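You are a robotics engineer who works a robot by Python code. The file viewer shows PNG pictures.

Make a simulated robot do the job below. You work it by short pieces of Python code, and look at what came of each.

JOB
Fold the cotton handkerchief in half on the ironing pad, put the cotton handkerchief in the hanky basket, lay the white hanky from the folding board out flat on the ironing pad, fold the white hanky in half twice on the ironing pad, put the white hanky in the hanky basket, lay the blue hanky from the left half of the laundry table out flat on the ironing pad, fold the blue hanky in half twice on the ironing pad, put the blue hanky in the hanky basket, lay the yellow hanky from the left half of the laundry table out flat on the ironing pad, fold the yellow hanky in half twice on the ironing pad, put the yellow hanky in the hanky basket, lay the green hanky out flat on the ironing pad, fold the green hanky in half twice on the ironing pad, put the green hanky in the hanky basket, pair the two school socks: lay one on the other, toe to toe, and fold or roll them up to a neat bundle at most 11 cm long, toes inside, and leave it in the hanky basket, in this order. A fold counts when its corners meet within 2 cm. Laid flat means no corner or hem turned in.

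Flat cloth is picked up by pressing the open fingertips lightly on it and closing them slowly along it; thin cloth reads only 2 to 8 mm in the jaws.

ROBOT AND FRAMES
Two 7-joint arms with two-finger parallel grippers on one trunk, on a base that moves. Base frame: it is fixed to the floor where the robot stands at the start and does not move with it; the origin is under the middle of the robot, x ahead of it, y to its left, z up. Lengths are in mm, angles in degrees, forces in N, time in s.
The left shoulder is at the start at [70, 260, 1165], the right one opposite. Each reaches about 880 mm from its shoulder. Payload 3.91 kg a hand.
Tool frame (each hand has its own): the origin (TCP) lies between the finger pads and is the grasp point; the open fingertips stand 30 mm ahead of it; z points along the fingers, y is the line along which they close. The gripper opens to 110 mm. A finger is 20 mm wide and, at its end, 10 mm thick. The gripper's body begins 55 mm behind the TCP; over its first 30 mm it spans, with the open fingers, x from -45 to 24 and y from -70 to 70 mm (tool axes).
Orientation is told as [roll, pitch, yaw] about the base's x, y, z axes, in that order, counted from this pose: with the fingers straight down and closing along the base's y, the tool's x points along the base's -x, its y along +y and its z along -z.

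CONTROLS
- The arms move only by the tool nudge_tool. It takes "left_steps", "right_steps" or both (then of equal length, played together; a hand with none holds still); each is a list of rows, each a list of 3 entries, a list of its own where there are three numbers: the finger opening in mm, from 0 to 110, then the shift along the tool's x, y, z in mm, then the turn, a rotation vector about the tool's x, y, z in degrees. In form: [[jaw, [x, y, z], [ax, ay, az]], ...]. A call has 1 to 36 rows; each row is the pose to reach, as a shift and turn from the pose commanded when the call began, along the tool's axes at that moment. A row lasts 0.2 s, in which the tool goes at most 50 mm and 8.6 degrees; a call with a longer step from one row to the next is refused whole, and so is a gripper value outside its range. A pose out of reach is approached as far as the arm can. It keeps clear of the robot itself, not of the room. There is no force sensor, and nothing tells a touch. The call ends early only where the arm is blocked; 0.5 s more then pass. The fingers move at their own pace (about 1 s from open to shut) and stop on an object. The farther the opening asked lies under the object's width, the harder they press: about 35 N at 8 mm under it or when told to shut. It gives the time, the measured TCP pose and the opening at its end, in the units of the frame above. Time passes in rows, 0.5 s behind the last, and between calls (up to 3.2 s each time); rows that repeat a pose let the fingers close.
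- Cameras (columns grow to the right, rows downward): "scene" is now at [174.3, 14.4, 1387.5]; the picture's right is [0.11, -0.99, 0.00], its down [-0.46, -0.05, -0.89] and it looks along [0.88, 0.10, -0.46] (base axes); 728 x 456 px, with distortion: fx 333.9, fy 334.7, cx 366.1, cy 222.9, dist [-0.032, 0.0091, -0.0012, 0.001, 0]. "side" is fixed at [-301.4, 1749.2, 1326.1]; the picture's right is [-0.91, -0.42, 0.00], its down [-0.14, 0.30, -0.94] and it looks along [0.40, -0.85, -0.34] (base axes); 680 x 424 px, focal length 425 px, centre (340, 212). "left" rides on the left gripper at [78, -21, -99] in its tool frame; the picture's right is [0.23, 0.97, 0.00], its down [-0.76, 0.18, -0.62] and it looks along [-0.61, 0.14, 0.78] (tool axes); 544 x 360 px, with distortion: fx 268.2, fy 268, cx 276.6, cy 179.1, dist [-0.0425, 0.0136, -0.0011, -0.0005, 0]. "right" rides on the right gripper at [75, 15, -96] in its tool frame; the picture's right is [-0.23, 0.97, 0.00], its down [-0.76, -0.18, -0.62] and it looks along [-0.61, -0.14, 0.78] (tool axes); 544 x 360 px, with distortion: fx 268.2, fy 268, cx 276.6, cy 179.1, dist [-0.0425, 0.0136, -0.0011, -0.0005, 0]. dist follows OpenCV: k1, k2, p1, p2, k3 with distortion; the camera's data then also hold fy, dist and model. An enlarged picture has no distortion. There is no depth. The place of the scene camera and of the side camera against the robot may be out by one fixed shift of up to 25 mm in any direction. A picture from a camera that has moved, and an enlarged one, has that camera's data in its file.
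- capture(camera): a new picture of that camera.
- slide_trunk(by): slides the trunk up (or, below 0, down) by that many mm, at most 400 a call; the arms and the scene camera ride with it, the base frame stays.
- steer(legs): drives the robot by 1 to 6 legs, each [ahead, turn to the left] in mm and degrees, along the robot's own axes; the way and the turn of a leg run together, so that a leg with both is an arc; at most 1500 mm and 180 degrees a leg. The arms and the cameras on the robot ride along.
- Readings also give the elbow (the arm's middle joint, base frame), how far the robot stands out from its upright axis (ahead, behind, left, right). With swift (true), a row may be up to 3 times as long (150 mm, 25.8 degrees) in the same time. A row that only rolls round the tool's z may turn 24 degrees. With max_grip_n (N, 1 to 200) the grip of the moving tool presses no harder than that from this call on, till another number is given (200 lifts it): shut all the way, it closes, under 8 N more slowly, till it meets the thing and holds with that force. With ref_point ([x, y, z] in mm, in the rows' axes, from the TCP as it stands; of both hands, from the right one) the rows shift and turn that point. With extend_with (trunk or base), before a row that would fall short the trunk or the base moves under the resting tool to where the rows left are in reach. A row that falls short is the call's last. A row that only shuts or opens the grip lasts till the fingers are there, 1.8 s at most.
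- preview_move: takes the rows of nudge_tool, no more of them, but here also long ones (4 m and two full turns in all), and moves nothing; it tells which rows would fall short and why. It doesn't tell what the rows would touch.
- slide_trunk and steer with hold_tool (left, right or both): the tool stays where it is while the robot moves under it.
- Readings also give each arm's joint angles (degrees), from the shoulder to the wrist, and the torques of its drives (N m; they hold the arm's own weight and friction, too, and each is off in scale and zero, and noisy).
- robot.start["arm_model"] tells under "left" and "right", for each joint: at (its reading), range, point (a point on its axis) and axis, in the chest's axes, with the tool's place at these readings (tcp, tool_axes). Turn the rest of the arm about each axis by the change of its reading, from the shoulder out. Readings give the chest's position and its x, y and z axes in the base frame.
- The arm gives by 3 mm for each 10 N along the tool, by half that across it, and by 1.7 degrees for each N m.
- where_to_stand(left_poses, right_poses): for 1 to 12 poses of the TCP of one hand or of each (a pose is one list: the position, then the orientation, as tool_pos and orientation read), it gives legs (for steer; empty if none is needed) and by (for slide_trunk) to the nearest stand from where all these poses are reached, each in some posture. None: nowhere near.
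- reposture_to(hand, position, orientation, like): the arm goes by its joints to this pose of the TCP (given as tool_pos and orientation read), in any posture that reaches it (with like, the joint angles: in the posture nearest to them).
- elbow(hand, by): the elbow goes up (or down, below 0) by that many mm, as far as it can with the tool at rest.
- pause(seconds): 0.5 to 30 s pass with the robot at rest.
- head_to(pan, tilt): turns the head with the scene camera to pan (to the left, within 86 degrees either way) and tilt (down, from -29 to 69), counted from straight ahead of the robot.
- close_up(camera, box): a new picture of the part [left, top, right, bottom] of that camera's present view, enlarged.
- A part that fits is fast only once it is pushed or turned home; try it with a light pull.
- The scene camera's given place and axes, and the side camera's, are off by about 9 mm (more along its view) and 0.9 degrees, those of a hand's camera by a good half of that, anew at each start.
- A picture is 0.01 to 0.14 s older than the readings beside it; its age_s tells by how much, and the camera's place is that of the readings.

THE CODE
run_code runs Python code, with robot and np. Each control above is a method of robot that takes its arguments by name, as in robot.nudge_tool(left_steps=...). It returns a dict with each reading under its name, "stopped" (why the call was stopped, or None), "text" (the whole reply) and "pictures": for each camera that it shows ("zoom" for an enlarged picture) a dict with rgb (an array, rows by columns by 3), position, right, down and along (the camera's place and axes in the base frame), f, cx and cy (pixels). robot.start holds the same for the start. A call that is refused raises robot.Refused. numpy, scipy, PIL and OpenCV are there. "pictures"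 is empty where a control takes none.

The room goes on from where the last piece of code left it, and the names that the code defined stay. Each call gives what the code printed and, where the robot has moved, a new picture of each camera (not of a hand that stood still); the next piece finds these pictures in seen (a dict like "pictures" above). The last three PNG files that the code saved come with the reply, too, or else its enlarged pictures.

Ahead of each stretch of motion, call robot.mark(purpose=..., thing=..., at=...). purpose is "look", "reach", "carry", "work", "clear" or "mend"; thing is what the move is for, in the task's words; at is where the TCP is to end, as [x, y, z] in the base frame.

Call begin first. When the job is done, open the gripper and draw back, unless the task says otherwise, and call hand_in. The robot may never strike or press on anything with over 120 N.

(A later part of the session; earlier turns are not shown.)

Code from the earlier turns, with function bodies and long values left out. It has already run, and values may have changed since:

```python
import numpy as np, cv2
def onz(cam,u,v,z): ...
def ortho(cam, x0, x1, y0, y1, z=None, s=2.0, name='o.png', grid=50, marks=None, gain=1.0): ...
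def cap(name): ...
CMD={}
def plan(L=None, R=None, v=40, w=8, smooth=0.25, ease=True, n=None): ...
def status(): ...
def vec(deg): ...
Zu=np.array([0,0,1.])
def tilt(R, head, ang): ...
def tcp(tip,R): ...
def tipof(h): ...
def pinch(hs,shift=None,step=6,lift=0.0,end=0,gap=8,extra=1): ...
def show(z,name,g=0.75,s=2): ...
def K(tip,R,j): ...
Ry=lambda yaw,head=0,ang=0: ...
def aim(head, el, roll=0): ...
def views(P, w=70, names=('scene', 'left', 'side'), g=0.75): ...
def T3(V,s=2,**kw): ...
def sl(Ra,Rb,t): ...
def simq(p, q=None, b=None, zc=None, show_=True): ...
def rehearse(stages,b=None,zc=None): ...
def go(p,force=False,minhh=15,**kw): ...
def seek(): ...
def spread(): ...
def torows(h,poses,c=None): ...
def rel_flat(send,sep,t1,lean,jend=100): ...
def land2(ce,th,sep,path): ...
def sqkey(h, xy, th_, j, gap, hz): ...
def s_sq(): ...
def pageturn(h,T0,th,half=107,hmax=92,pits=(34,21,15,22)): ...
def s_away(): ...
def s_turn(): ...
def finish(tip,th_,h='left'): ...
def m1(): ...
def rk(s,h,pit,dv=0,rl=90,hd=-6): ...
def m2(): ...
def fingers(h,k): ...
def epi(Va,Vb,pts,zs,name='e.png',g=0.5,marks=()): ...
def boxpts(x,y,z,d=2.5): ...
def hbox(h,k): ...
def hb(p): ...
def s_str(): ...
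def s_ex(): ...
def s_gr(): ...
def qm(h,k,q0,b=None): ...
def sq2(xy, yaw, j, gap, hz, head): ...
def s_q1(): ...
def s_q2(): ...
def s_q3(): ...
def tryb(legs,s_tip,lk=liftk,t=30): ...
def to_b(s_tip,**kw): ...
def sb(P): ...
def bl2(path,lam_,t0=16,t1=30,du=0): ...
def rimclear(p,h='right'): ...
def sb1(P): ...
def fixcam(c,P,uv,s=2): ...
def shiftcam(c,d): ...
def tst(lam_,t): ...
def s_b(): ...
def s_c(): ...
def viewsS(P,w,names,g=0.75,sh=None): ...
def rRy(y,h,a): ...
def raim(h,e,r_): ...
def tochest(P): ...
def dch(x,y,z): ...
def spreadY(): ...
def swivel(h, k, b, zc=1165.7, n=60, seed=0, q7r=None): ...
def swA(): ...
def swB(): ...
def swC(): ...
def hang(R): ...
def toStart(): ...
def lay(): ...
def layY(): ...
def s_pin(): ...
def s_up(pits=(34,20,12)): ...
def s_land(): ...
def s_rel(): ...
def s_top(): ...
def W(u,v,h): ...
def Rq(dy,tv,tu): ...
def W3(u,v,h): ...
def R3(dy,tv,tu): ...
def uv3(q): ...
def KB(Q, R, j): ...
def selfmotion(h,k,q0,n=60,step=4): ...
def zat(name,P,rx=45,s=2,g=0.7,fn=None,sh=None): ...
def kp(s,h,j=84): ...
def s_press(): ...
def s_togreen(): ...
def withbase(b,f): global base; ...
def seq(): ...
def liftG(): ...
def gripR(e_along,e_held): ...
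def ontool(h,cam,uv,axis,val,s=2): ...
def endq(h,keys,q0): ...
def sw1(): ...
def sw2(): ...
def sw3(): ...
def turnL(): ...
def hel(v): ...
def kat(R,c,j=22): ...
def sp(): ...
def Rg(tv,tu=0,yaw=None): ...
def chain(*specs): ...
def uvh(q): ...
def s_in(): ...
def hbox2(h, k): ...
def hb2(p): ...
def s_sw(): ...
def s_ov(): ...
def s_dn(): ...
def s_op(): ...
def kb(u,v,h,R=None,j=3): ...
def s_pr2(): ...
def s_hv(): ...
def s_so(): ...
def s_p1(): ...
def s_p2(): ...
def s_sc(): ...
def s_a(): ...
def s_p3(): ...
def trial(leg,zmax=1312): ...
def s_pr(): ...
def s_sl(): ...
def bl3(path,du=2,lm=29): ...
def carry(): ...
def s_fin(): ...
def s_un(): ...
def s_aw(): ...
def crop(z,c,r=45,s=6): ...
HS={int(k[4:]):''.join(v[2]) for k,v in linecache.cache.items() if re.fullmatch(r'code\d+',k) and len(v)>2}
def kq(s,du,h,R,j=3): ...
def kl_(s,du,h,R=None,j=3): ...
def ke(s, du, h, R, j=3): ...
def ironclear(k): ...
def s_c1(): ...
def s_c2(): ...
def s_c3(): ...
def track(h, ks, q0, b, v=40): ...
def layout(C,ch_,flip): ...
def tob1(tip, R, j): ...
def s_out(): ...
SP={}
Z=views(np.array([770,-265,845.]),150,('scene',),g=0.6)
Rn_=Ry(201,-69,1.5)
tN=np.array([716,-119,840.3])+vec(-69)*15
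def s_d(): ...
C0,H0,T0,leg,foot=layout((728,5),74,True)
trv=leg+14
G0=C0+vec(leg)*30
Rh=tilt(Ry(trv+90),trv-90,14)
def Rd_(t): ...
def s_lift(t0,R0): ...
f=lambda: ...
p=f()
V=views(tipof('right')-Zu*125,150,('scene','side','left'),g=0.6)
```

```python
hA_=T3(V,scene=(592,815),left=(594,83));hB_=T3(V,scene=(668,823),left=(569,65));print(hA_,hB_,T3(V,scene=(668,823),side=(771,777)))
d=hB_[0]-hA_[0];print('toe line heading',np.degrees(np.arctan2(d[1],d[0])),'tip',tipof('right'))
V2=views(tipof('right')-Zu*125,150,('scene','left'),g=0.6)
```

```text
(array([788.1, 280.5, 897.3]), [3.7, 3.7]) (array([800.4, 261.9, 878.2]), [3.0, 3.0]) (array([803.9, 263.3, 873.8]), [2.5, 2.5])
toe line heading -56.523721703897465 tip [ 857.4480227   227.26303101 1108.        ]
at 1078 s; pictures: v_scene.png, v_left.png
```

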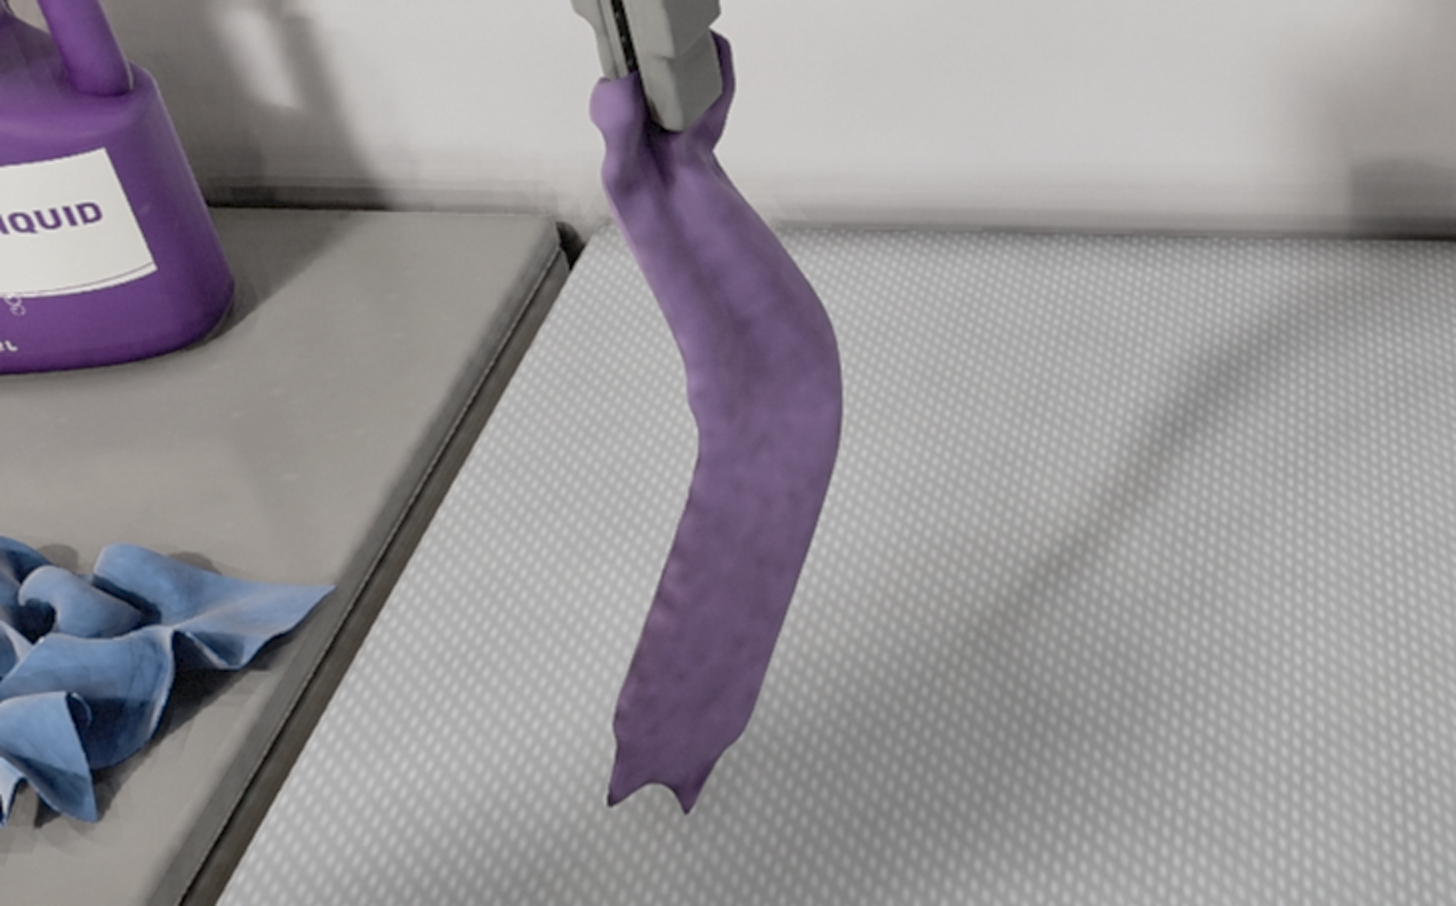

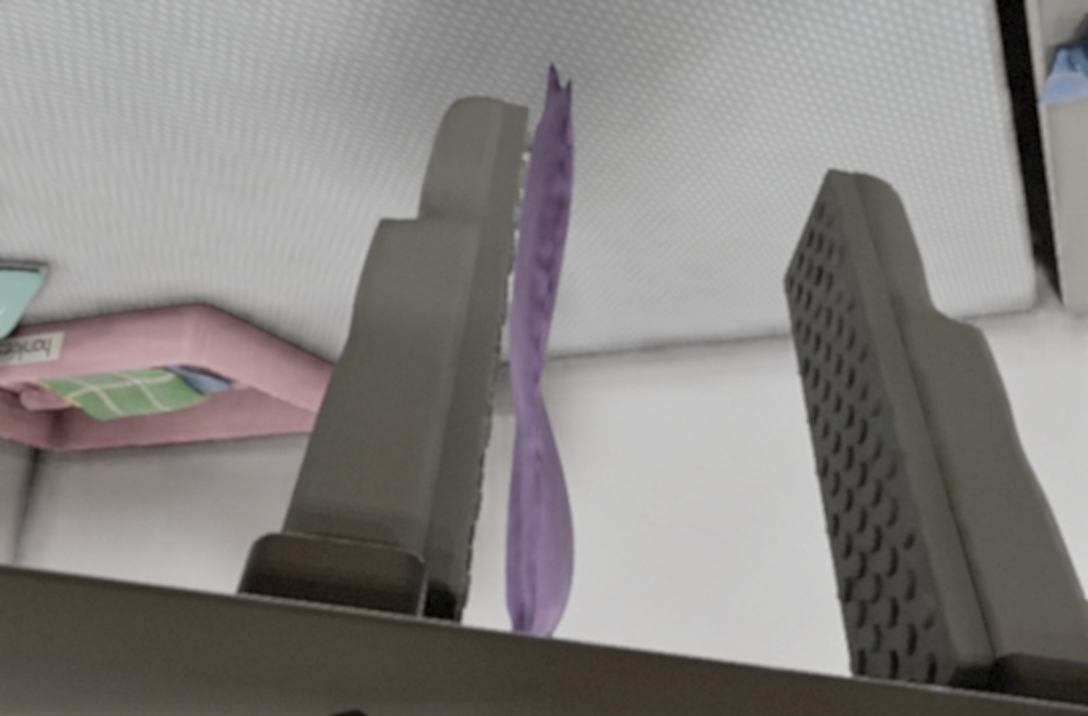

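```python
Rend=aim(leg,-50,90)
def drk(path,G=None,dl=0):
    G=G0 if G is None else G
    return [K(G+vec(trv)*s+vec(trv+90)*dl+Zu*h,sl(Rd_(t),Rend,b_),0) for s,h,t,b_ in path]
pathN=[(226,238,13,0),(208,220,16,0),(176,194,20,0),(126,150,26,0),(76,104,32,0.1),(32,60,37,0.4),(0,30,40,0.8),(-12,16,40,1)]
f=lambda:plan(R=drk(pathN),v=20)
rehearse([('drape',f)]);p=f()
go(p)
V=views(H0+np.array([-30,10,10]),150,('scene','side','left'),g=0.6)
```

```text
drape 20 rows, hh 248
right {'wall': 110, 'back': 346, 'shelf': 178, 'top': 32, 'err': 0} end q [  95.   50. -118.  131.  -35.  -38.   31.] elbow [ 665. -348. 1173.]
   right margin [46, 14, 24, 13, 14, 77, 125] err 0.2
right {'wall': 110, 'back': 346, 'shelf': 178, 'top': 32, 'err': 0} end q [  95.   50. -118.  131.  -35.  -38.   31.] elbow [ 665. -348. 1173.]
20 rows; every row is in reach
left [ 579.7  414.3 1085.6] [5.7, -29.6, -40.7] gap 38.2 err [-0.7 -0.4  0.5] 0.1 q [117, 53, -88, 134, -71, 8, 122] tq [16.73, -4.61, 6.99, -1.92] elb [337.0, 675.0, 1277.0]
right [728.6   2.  879.6] [-39.9, 0.1, 137.5] gap 3.4 err [-0.9 -0.4  0.6] 0.2 q [96, 50, -119, 131, -35, -38, 31] tq [17.33, -1.25, 6.37, 0.96] elb [666.0, -347.0, 1176.0]
t 1082.4 chest [198.8, 72.6, 1162.7]
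at 1082 s; pictures: scene, right, side, v_scene.png, v_side.png, v_left.png
```

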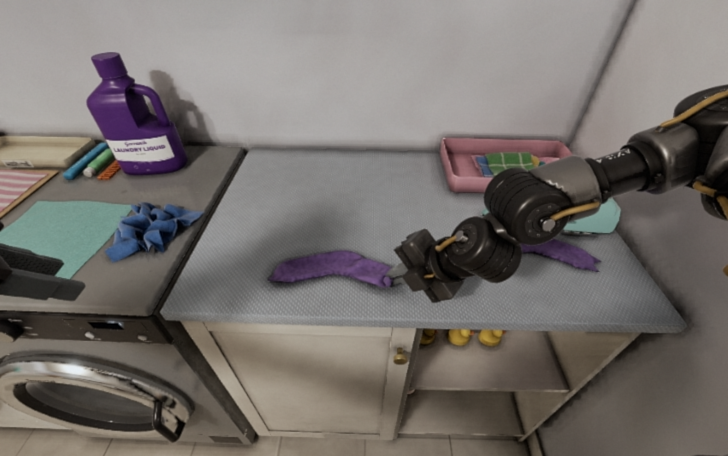

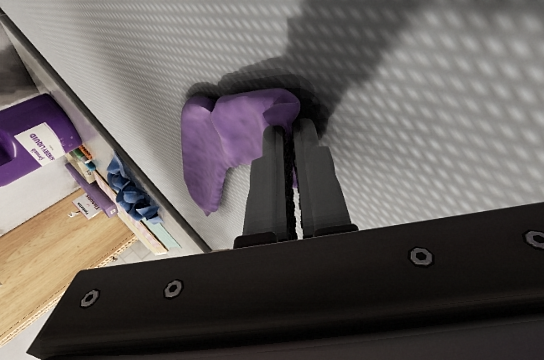

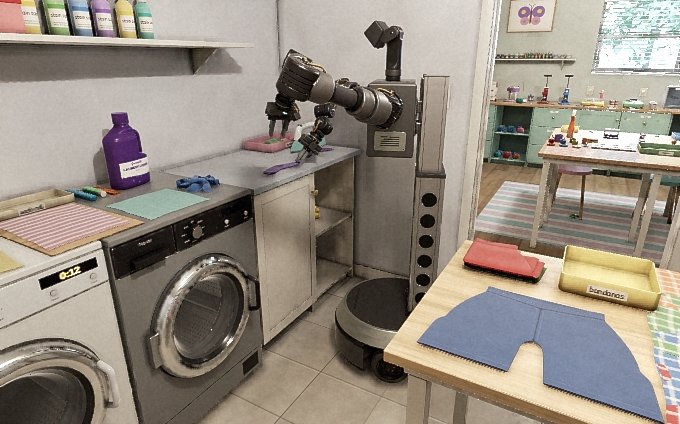

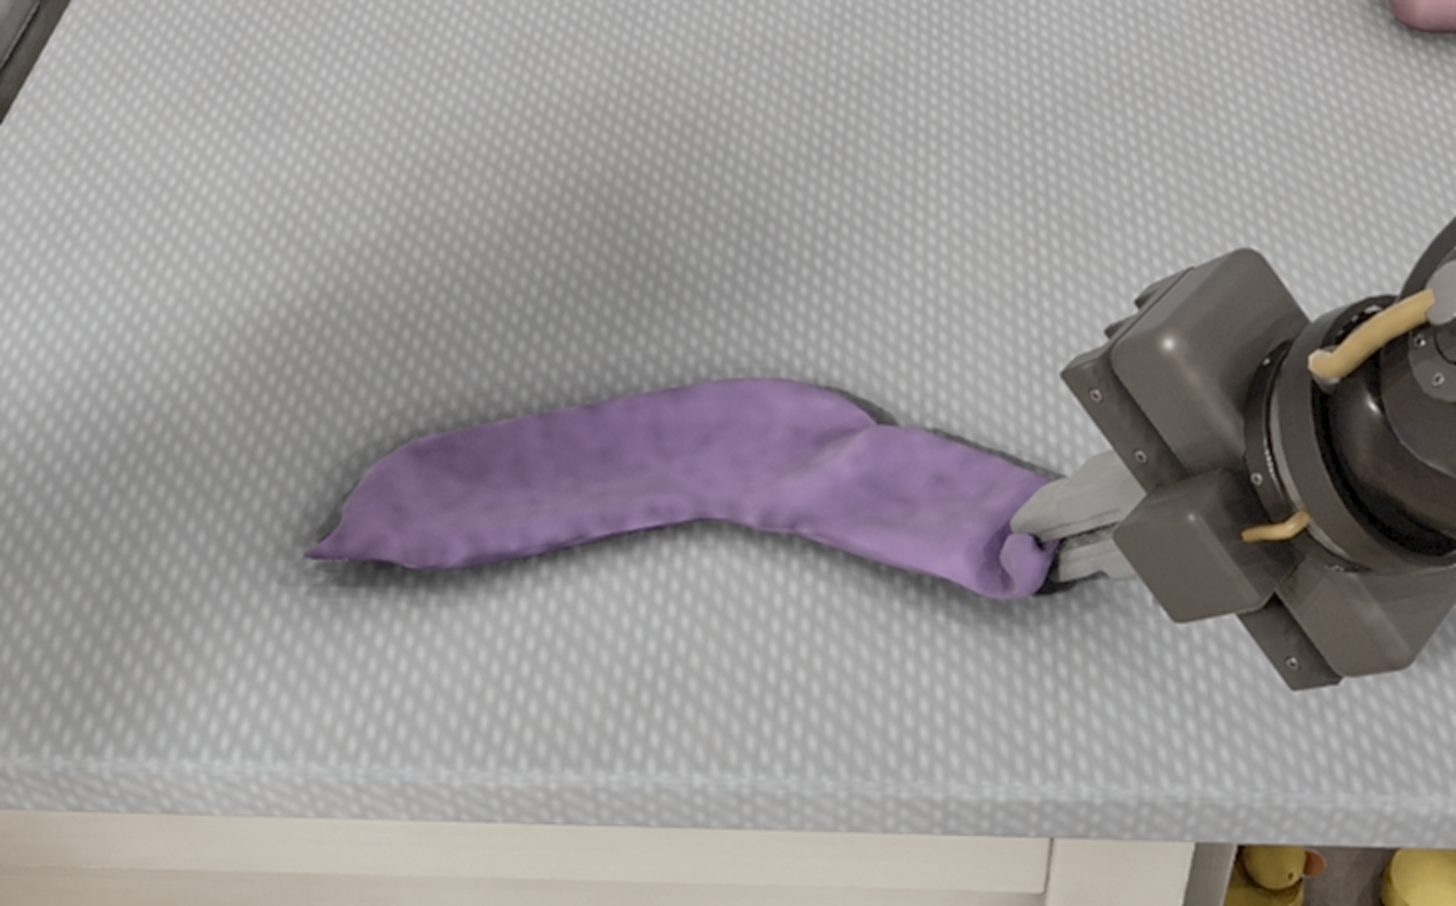

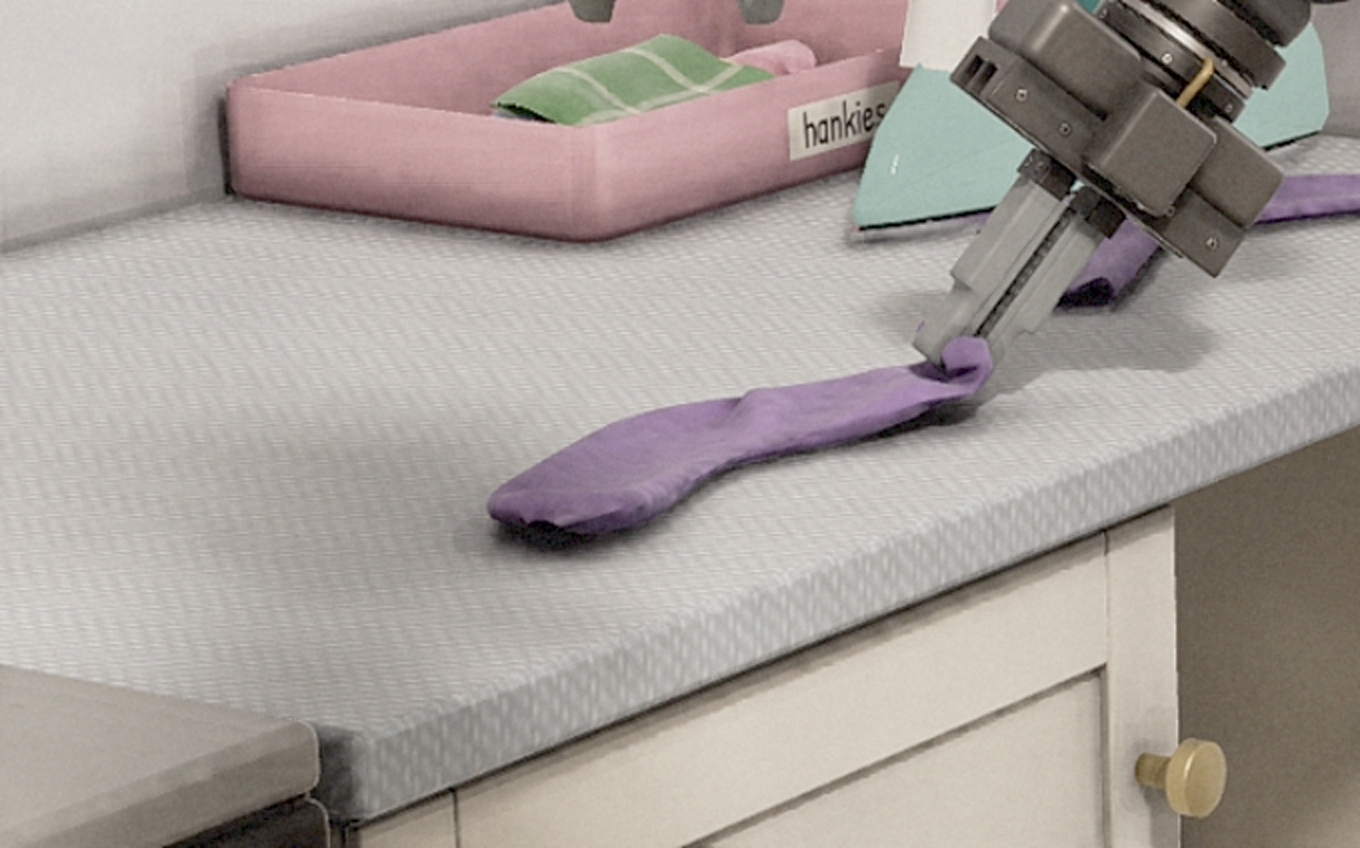

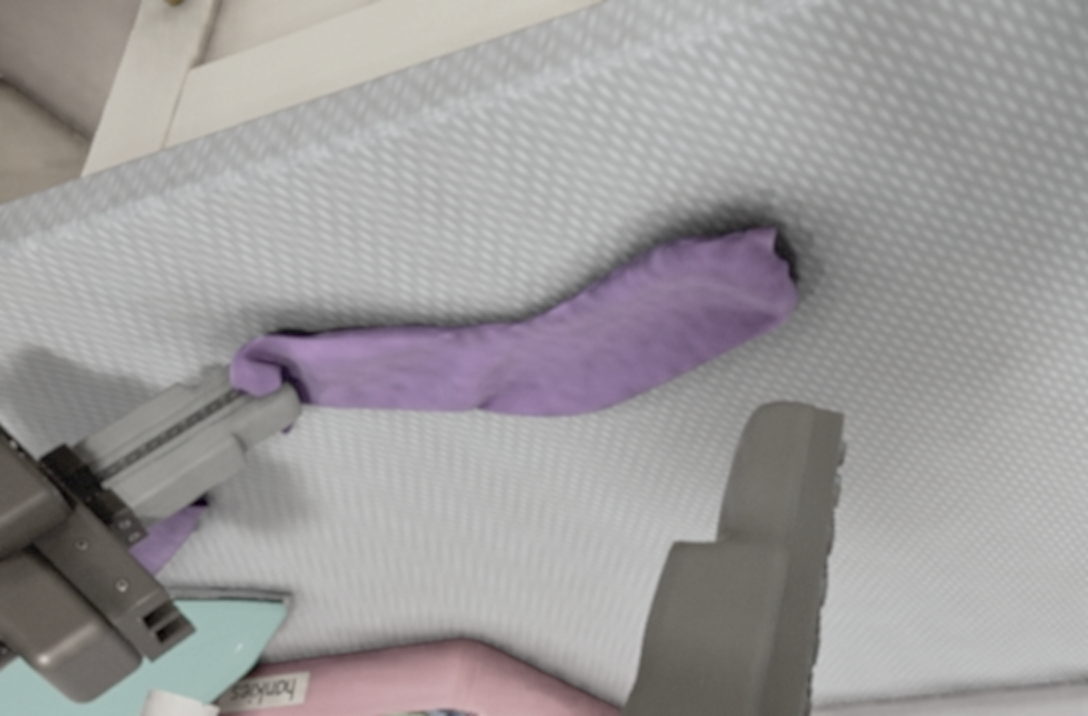

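```python
raw=ortho(V['scene'],660,900,-40,320,z=847,s=3,name='o.png',grid=50,gain=1.2,marks=[C0,H0,T0,tipof('right')])
Z=views(np.array([790,245,848.]),40,('scene','side'),g=0.5)
```

```text
at 1082 s; pictures: o.png, v_scene.png, v_side.png
```

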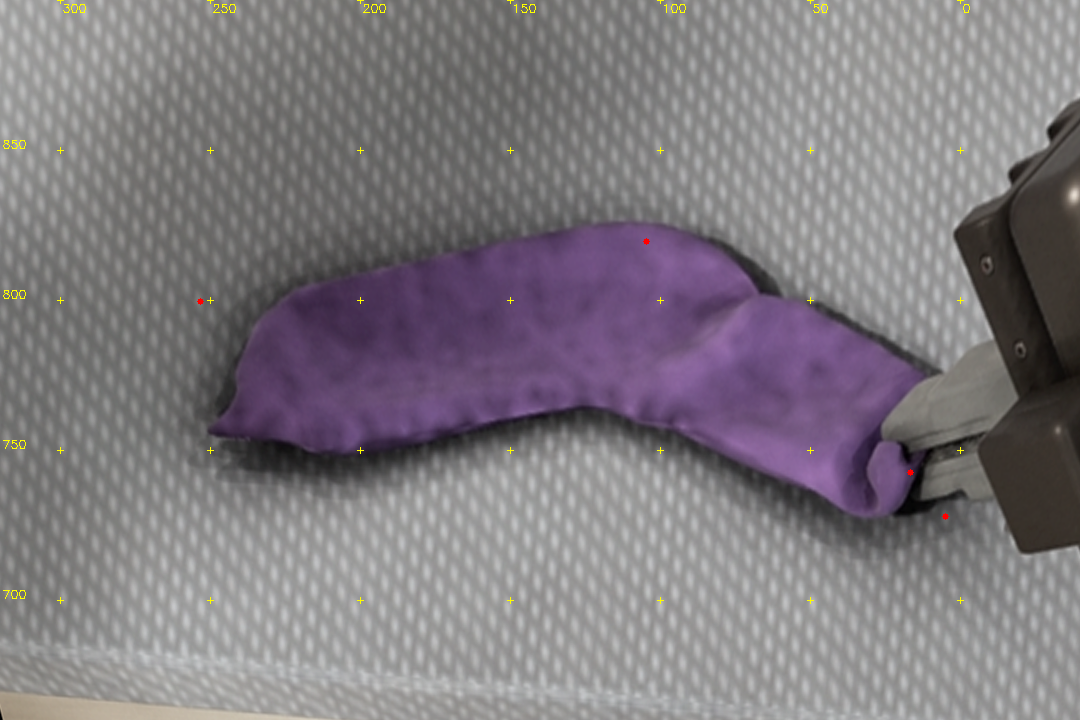

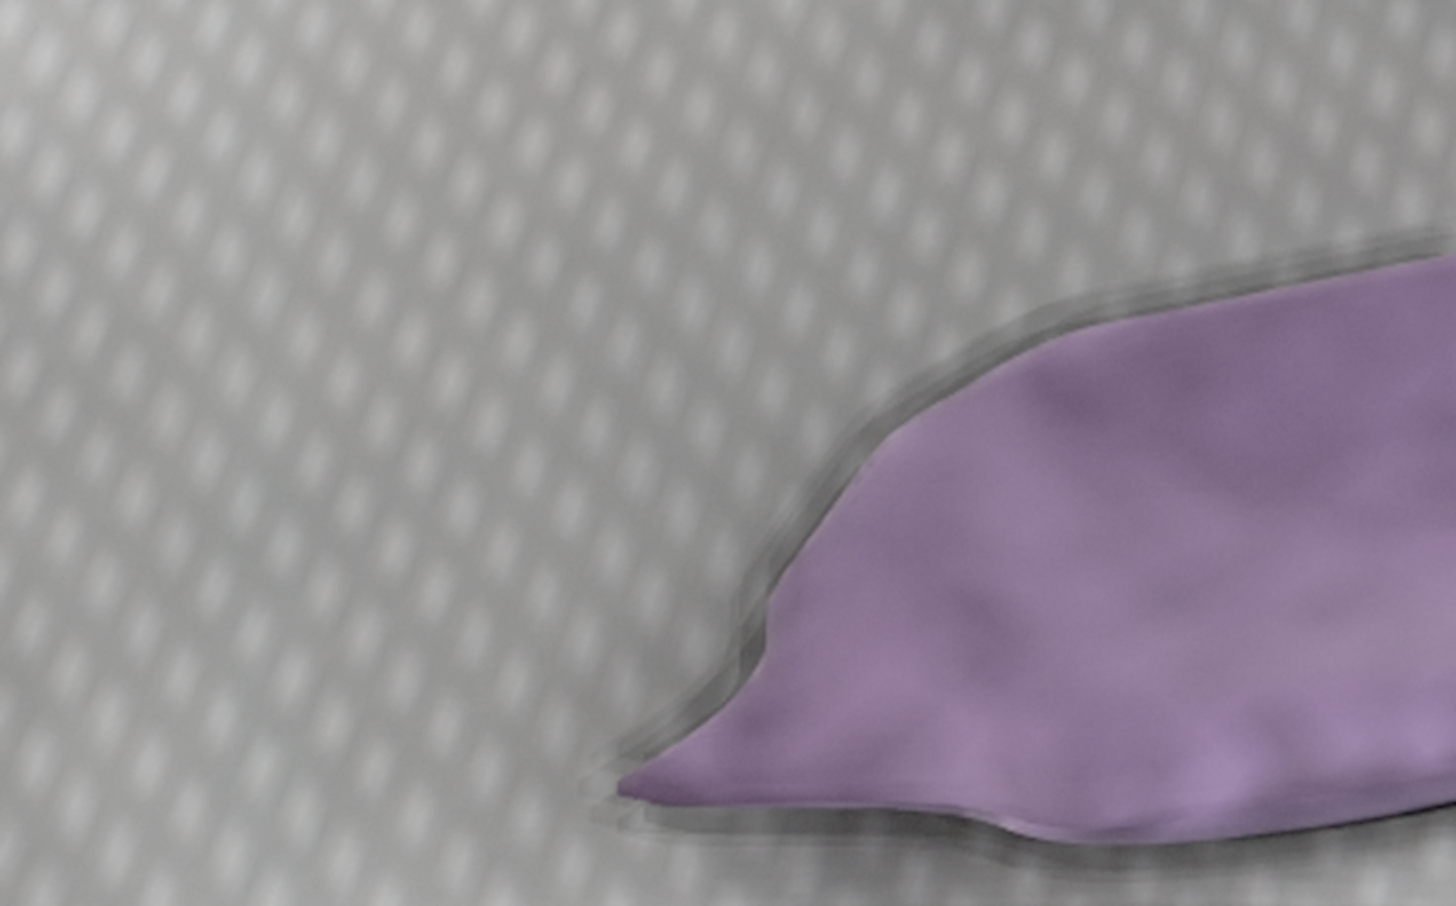

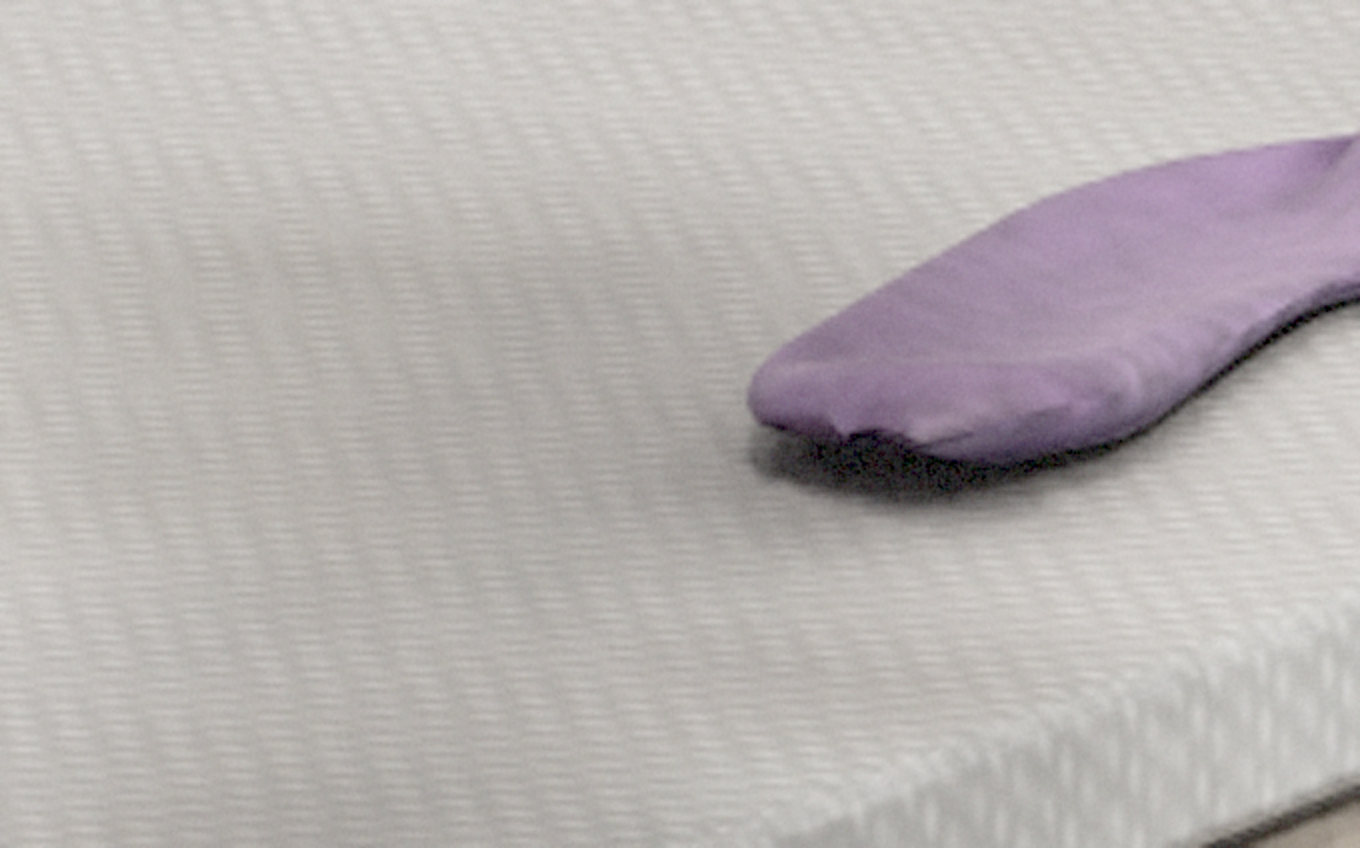

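```python
tE=np.array([730,25,854.]);Re2=aim(51,-48,90)
def s_e(): return plan(R=[K(tE,Re2,0)],v=8)
def s_rel(bk_h=51,j=16):
    P,R=CMD['right'];n=R[:,1]*np.sign(R[2,1]);P1=P+n*(j/2-1.7);bk=-vec(bk_h)
    return {'right':[(P1,R,j),(P1+bk*5,R,j),(P1+bk*14,R,j),(P1+bk*27+Zu*1.5,R,j),(P1+bk*42+Zu*10,R,j)]}
Rn_=Ry(201,-69,1.5);tF=np.array([796.5,-152,840.3])+vec(-69)*15
def s_toF(): return plan(R=[K((725,-55,915),sl(Re2,Rn_,0.35),30),K((775,-130,925),sl(Re2,Rn_,0.85),38),K(tF+np.array([0,2,45]),Rn_,38)],v=40,w=8.3)
rehearse([('e',s_e),('rel',s_rel),('toF',s_toF)]);p=chain(s_e,s_rel);print([hbox2('right',k)[:,2].min().round(1) for k in p['right']])
go(s_e())
robot.mark(purpose='clear',thing='school sock (the near one)',at=[float(x) for x in s_rel()['right'][-1][0].round(0)])
go(s_rel())
robot.mark(purpose='reach',thing='school sock (the far one), by its cuff',at=[float(x) for x in tcp(tF,Rn_).round(0)])
go(s_toF())
V=views(np.array([770,120,848.]),135,('scene','side'),g=0.6)
raw=ortho(V['scene'],660,900,-40,320,z=847,s=3,name='o.png',grid=50,gain=1.2)
```

```text
e 3 rows, hh 386
right {'wall': 103, 'back': 466, 'shelf': 399, 'top': 26, 'err': 0} end q [  93.   51. -118.  132.  -30.  -39.   24.] elbow [ 662. -355. 1163.]
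   right margin [75, 73, 29, 12, 51, 76, 143] err 0.2
rel 5 rows, hh 382
right {'wall': 70, 'back': 468, 'shelf': 403, 'top': 31, 'err': 0} end q [  95.   57. -119.  139.  -32.  -40.   24.] elbow [ 641. -386. 1169.]
   right margin [75, 73, 28, 5, 52, 75, 147] err 0.5
toF 11 rows, hh 409
right {'wall': 56, 'back': 315, 'shelf': 247, 'top': 53, 'err': 0} end q [ 116.   45. -130.  102.  -67.   12.  -42.] elbow [ 659. -329. 1267.]
   right margin [51, 68, 17, 6, 17, 81, 130] err 0.2
[np.float64(848.1), np.float64(847.3), np.float64(846.6), np.float64(846.2), np.float64(846.2), np.float64(846.2), np.float64(847.7), np.float64(856.2)]
right {'wall': 103, 'back': 466, 'shelf': 399, 'top': 26, 'err': 0} end q [  93.   51. -118.  132.  -30.  -39.   24.] elbow [ 662. -355. 1163.]
3 rows; every row is in reach
left [ 579.7  414.  1085.7] [5.7, -29.6, -40.8] gap 38.2 err [-0.7 -0.7  0.6] 0.1 q [117, 53, -88, 134, -71, 8, 122] tq [16.55, -3.9, 6.88, -2.83] elb [337.0, 675.0, 1277.0]
right [716.8   8.4 876.6] [-42.2, -0.2, 141.2] gap 3.4 err [-0.6 -1.   0.3] 0.3 q [93, 51, -117, 132, -30, -39, 23] tq [16.1, -0.68, 6.72, 0.88] elb [660.0, -358.0, 1161.0]
t 1083.5 chest [198.8, 72.4, 1162.7]
right {'wall': 70, 'back': 468, 'shelf': 403, 'top': 31, 'err': 0} end q [  95.   57. -118.  139.  -32.  -40.   24.] elbow [ 641. -386. 1169.]
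5 rows; every row is in reach
left [ 579.5  414.3 1085.4] [5.7, -29.6, -40.7] gap 38.2 err [-0.9 -0.4  0.3] 0.1 q [117, 53, -88, 134, -71, 8, 122] tq [16.86, -4.58, 7.41, -2.68] elb [337.0, 675.9, 1277.0]
right [693.2 -20.  890.9] [-41.9, 0.1, 141.1] gap 16.3 err [-0.7 -0.4  0.4] 0.2 q [96, 56, -119, 139, -32, -40, 24] tq [15.62, -1.85, 6.14, 0.7] elb [641.0, -386.0, 1172.0]
t 1085.0 chest [198.8, 72.6, 1162.8]
right {'wall': 57, 'back': 315, 'shelf': 247, 'top': 53, 'err': 0} end q [ 116.   45. -131.  102.  -66.   12.  -42.] elbow [ 659. -329. 1268.]
11 rows; every row is in reach
left [ 579.5  414.4 1085.7] [5.7, -29.6, -40.8] gap 38.2 err [-0.9 -0.3  0.6] 0.1 q [117, 53, -88, 134, -71, 8, 122] tq [15.93, -3.6, 8.01, -2.32] elb [337.0, 675.0, 1277.0]
right [ 801.1 -163.2  916.3] [1.5, 0.1, -158.9] gap 38.3 err [-0.5  0.1  1. ] 0.1 q [114, 46, -127, 102, -69, 11, -43] tq [18.83, -4.38, 6.0, -2.15] elb [659.0, -334.0, 1259.0]
t 1087.7 chest [198.5, 72.8, 1163.1]
at 1088 s; pictures: scene, right, side, v_scene.png, v_side.png, o.png
```

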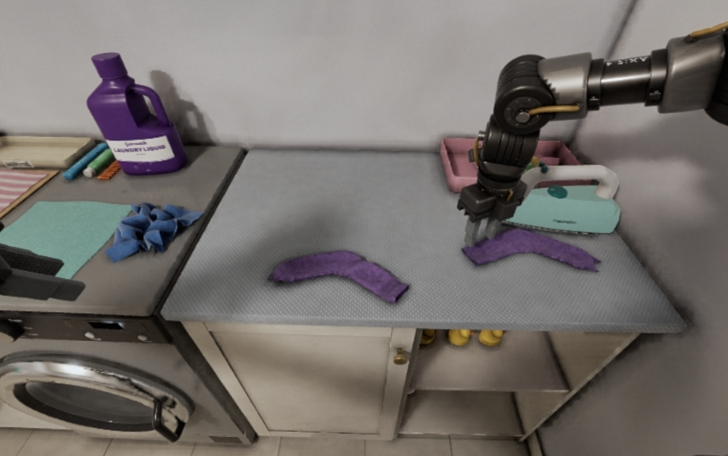

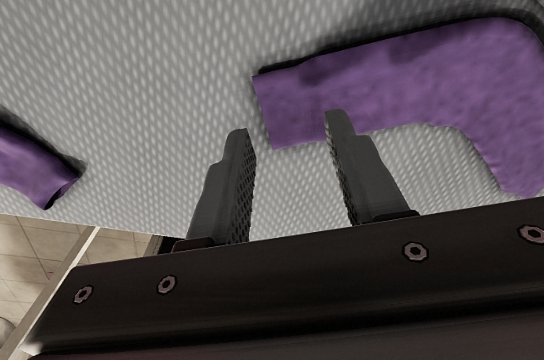

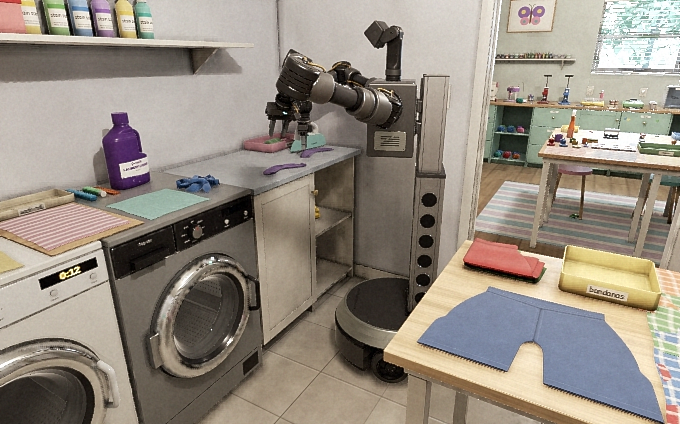

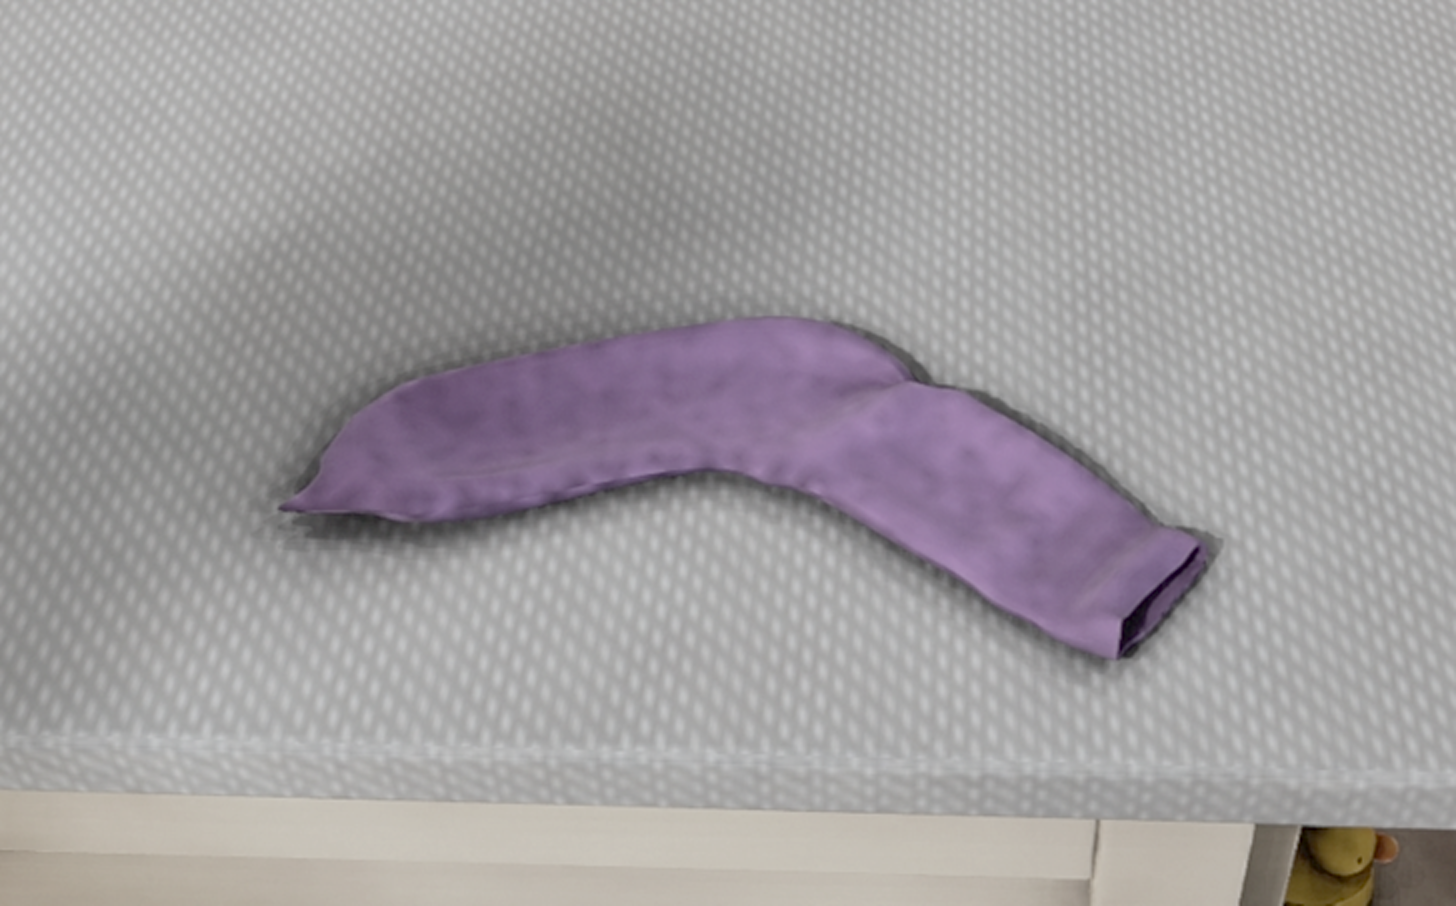

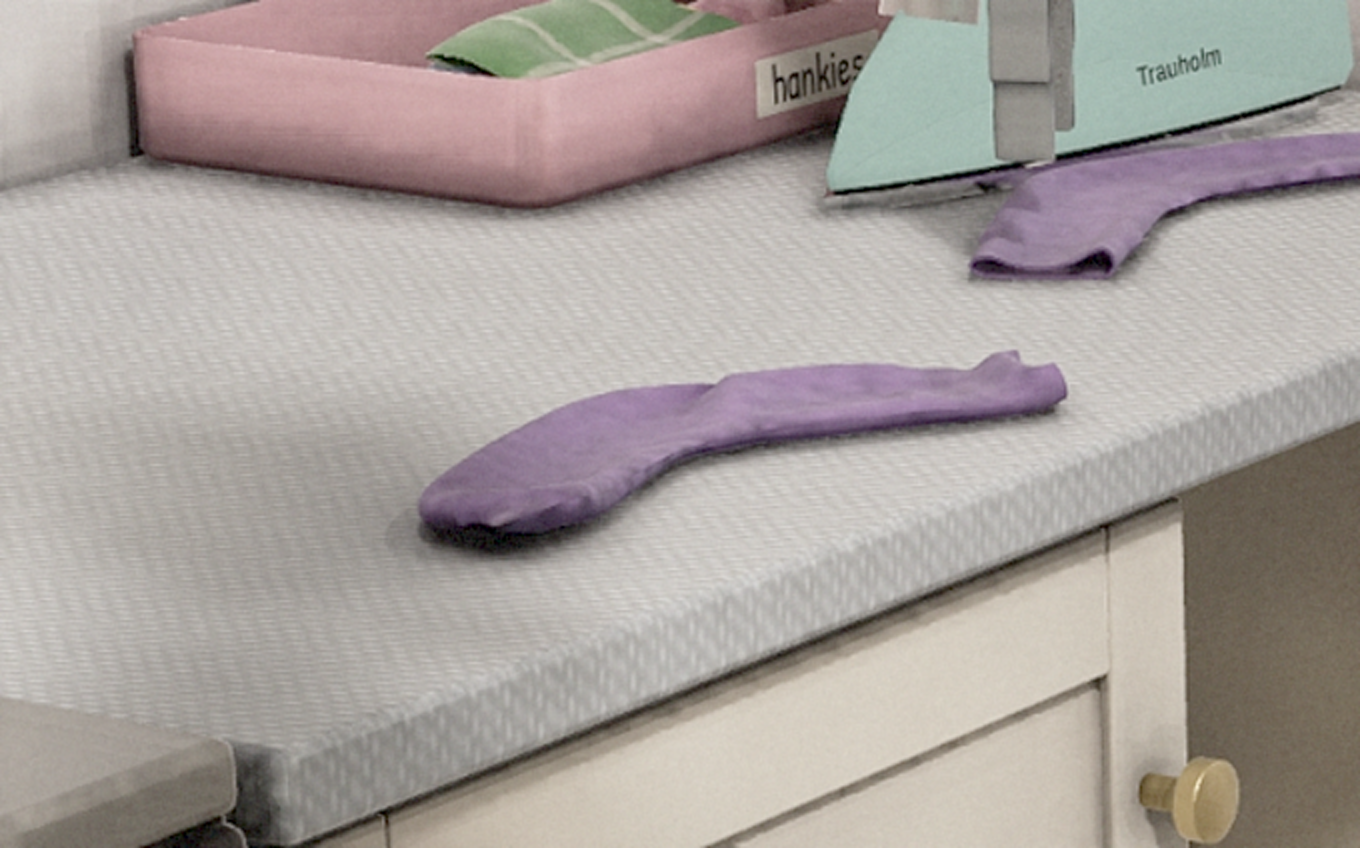

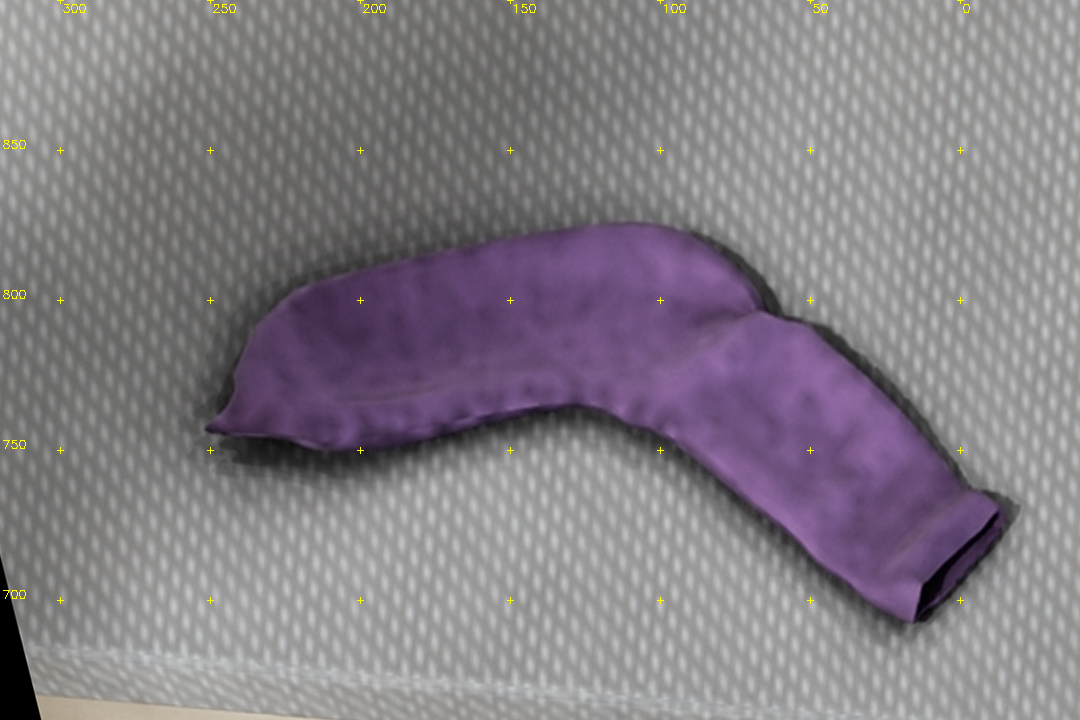

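```python
status()
```

```text
left [ 579.5  414.4 1085.7] [5.7, -29.6, -40.8] gap 38.2 err [-0.9 -0.3  0.6] 0.1 q [117, 53, -88, 134, -71, 8, 122] tq [15.93, -3.6, 8.01, -2.32] elb [337.0, 675.0, 1277.0]
right [ 801.1 -163.2  916.3] [1.5, 0.1, -158.9] gap 38.3 err [-0.5  0.1  1. ] 0.1 q [114, 46, -127, 102, -69, 11, -43] tq [18.83, -4.38, 6.0, -2.15] elb [659.0, -334.0, 1259.0]
t 1087.7 chest [198.5, 72.8, 1163.1]
at 1088 s; pictures: none, as the robot has not moved
```

```python
V=views(np.array([800,-20,848.]),260,('scene','side'))
c=cap('right');show(c,'r.png',0.8,2)
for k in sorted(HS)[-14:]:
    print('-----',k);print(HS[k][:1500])
```

```text
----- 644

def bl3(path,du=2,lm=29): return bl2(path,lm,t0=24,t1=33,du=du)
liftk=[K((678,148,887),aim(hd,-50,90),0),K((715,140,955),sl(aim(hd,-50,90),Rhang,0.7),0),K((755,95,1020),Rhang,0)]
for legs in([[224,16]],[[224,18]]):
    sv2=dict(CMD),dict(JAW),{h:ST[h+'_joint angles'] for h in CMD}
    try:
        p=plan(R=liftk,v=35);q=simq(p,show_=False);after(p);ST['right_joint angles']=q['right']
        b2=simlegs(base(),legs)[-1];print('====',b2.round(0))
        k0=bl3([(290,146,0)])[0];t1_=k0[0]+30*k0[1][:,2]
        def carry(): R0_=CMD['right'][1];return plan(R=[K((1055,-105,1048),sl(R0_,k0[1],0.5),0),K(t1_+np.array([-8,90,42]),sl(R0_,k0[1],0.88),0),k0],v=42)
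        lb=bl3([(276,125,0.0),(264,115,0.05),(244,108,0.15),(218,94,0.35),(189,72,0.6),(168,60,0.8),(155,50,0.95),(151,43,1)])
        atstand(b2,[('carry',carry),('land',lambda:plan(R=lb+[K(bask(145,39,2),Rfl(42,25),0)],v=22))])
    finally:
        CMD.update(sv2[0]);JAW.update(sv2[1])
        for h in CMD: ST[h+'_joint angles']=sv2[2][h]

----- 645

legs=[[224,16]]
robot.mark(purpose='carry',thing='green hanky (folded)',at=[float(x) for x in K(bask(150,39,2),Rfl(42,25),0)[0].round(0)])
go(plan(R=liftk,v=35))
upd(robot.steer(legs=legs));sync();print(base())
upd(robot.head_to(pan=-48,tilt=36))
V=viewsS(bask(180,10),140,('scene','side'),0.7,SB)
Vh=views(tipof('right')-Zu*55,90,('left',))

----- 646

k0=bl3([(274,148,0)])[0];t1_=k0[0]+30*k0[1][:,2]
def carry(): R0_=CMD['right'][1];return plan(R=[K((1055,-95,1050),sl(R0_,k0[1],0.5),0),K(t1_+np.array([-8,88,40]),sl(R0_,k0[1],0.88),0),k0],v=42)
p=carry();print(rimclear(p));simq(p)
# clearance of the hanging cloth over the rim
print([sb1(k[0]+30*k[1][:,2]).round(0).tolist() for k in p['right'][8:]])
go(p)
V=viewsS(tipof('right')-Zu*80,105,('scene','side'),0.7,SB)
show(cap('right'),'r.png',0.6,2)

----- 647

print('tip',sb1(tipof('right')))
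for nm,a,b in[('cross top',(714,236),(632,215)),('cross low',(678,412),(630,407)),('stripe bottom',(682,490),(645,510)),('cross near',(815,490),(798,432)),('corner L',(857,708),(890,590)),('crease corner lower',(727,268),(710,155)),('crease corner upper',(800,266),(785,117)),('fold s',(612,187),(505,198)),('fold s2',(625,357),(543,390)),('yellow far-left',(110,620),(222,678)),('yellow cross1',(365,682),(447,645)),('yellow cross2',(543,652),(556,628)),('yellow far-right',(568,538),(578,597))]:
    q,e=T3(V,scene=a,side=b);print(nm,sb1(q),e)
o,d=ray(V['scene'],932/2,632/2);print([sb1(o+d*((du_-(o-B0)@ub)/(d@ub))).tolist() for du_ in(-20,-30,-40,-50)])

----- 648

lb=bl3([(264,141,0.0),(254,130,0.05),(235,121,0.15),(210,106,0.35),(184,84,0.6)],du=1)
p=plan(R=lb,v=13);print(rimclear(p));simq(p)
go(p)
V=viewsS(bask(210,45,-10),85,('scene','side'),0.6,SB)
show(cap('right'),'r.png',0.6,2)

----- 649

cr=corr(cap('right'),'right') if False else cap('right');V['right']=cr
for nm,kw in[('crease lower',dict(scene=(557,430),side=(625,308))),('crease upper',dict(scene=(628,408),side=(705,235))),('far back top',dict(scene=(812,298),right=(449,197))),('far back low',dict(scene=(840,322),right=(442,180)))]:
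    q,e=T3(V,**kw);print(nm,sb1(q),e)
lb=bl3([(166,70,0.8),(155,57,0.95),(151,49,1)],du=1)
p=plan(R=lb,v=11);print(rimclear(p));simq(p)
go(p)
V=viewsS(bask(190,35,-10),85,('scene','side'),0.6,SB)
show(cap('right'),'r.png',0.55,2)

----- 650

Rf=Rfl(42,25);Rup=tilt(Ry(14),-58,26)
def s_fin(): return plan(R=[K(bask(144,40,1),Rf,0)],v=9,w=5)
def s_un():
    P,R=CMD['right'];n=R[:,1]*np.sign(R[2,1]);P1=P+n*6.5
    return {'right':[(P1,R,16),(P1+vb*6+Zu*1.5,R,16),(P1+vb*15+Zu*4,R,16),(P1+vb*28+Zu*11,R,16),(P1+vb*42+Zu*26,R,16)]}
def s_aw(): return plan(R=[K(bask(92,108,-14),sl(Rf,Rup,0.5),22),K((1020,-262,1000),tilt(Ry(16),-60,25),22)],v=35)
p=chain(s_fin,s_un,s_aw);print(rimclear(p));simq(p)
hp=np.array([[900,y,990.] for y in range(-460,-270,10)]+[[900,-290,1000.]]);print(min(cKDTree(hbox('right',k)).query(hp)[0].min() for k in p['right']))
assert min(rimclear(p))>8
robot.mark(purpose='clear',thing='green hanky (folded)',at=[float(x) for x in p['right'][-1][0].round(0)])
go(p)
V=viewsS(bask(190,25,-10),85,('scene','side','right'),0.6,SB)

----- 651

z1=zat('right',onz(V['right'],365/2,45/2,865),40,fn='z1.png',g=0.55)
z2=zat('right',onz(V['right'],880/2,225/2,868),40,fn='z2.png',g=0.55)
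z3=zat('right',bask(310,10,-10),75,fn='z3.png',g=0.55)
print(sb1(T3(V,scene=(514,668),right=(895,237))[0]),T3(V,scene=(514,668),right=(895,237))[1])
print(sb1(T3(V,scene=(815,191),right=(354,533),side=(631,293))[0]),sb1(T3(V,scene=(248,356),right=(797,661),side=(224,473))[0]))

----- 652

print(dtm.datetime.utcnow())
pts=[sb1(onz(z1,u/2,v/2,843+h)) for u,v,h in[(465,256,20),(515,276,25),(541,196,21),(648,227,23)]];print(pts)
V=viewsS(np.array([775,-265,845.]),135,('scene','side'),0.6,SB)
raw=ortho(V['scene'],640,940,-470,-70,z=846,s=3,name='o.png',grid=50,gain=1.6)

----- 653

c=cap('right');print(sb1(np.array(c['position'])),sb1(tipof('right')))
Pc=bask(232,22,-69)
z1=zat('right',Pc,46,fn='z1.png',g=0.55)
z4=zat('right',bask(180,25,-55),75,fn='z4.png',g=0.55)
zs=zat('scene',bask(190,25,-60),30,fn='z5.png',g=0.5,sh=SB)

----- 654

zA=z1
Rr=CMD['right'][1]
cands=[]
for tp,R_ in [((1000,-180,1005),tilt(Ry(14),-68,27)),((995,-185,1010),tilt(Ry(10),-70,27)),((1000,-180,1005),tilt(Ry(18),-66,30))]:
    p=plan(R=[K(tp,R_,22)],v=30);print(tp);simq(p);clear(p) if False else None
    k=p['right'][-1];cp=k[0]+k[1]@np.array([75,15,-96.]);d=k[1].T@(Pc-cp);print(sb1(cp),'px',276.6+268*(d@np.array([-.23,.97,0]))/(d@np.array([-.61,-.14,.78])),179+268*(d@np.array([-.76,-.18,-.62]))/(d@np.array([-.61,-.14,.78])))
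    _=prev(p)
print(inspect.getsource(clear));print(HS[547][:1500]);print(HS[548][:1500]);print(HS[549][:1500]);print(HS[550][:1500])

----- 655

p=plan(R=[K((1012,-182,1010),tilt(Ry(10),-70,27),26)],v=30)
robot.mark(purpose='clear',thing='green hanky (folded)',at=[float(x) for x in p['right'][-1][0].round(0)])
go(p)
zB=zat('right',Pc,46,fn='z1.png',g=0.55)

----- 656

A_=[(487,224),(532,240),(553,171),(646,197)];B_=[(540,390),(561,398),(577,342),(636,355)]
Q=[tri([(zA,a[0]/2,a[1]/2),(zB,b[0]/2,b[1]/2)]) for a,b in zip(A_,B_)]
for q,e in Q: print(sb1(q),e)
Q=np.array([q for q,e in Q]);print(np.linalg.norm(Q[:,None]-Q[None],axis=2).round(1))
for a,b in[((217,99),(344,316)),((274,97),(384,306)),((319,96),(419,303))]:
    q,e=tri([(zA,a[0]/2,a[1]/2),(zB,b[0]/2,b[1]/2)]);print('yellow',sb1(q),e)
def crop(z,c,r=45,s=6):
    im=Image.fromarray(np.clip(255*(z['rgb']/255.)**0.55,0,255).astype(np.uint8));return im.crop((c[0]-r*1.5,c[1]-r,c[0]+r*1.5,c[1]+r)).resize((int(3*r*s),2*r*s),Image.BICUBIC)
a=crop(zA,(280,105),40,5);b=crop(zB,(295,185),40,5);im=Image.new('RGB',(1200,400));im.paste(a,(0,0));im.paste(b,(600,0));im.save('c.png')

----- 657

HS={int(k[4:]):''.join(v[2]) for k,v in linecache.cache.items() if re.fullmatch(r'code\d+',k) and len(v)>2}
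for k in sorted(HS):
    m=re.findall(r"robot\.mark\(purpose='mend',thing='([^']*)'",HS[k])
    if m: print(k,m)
at 1088 s; pictures: v_scene.png, v_side.png, r.png
```

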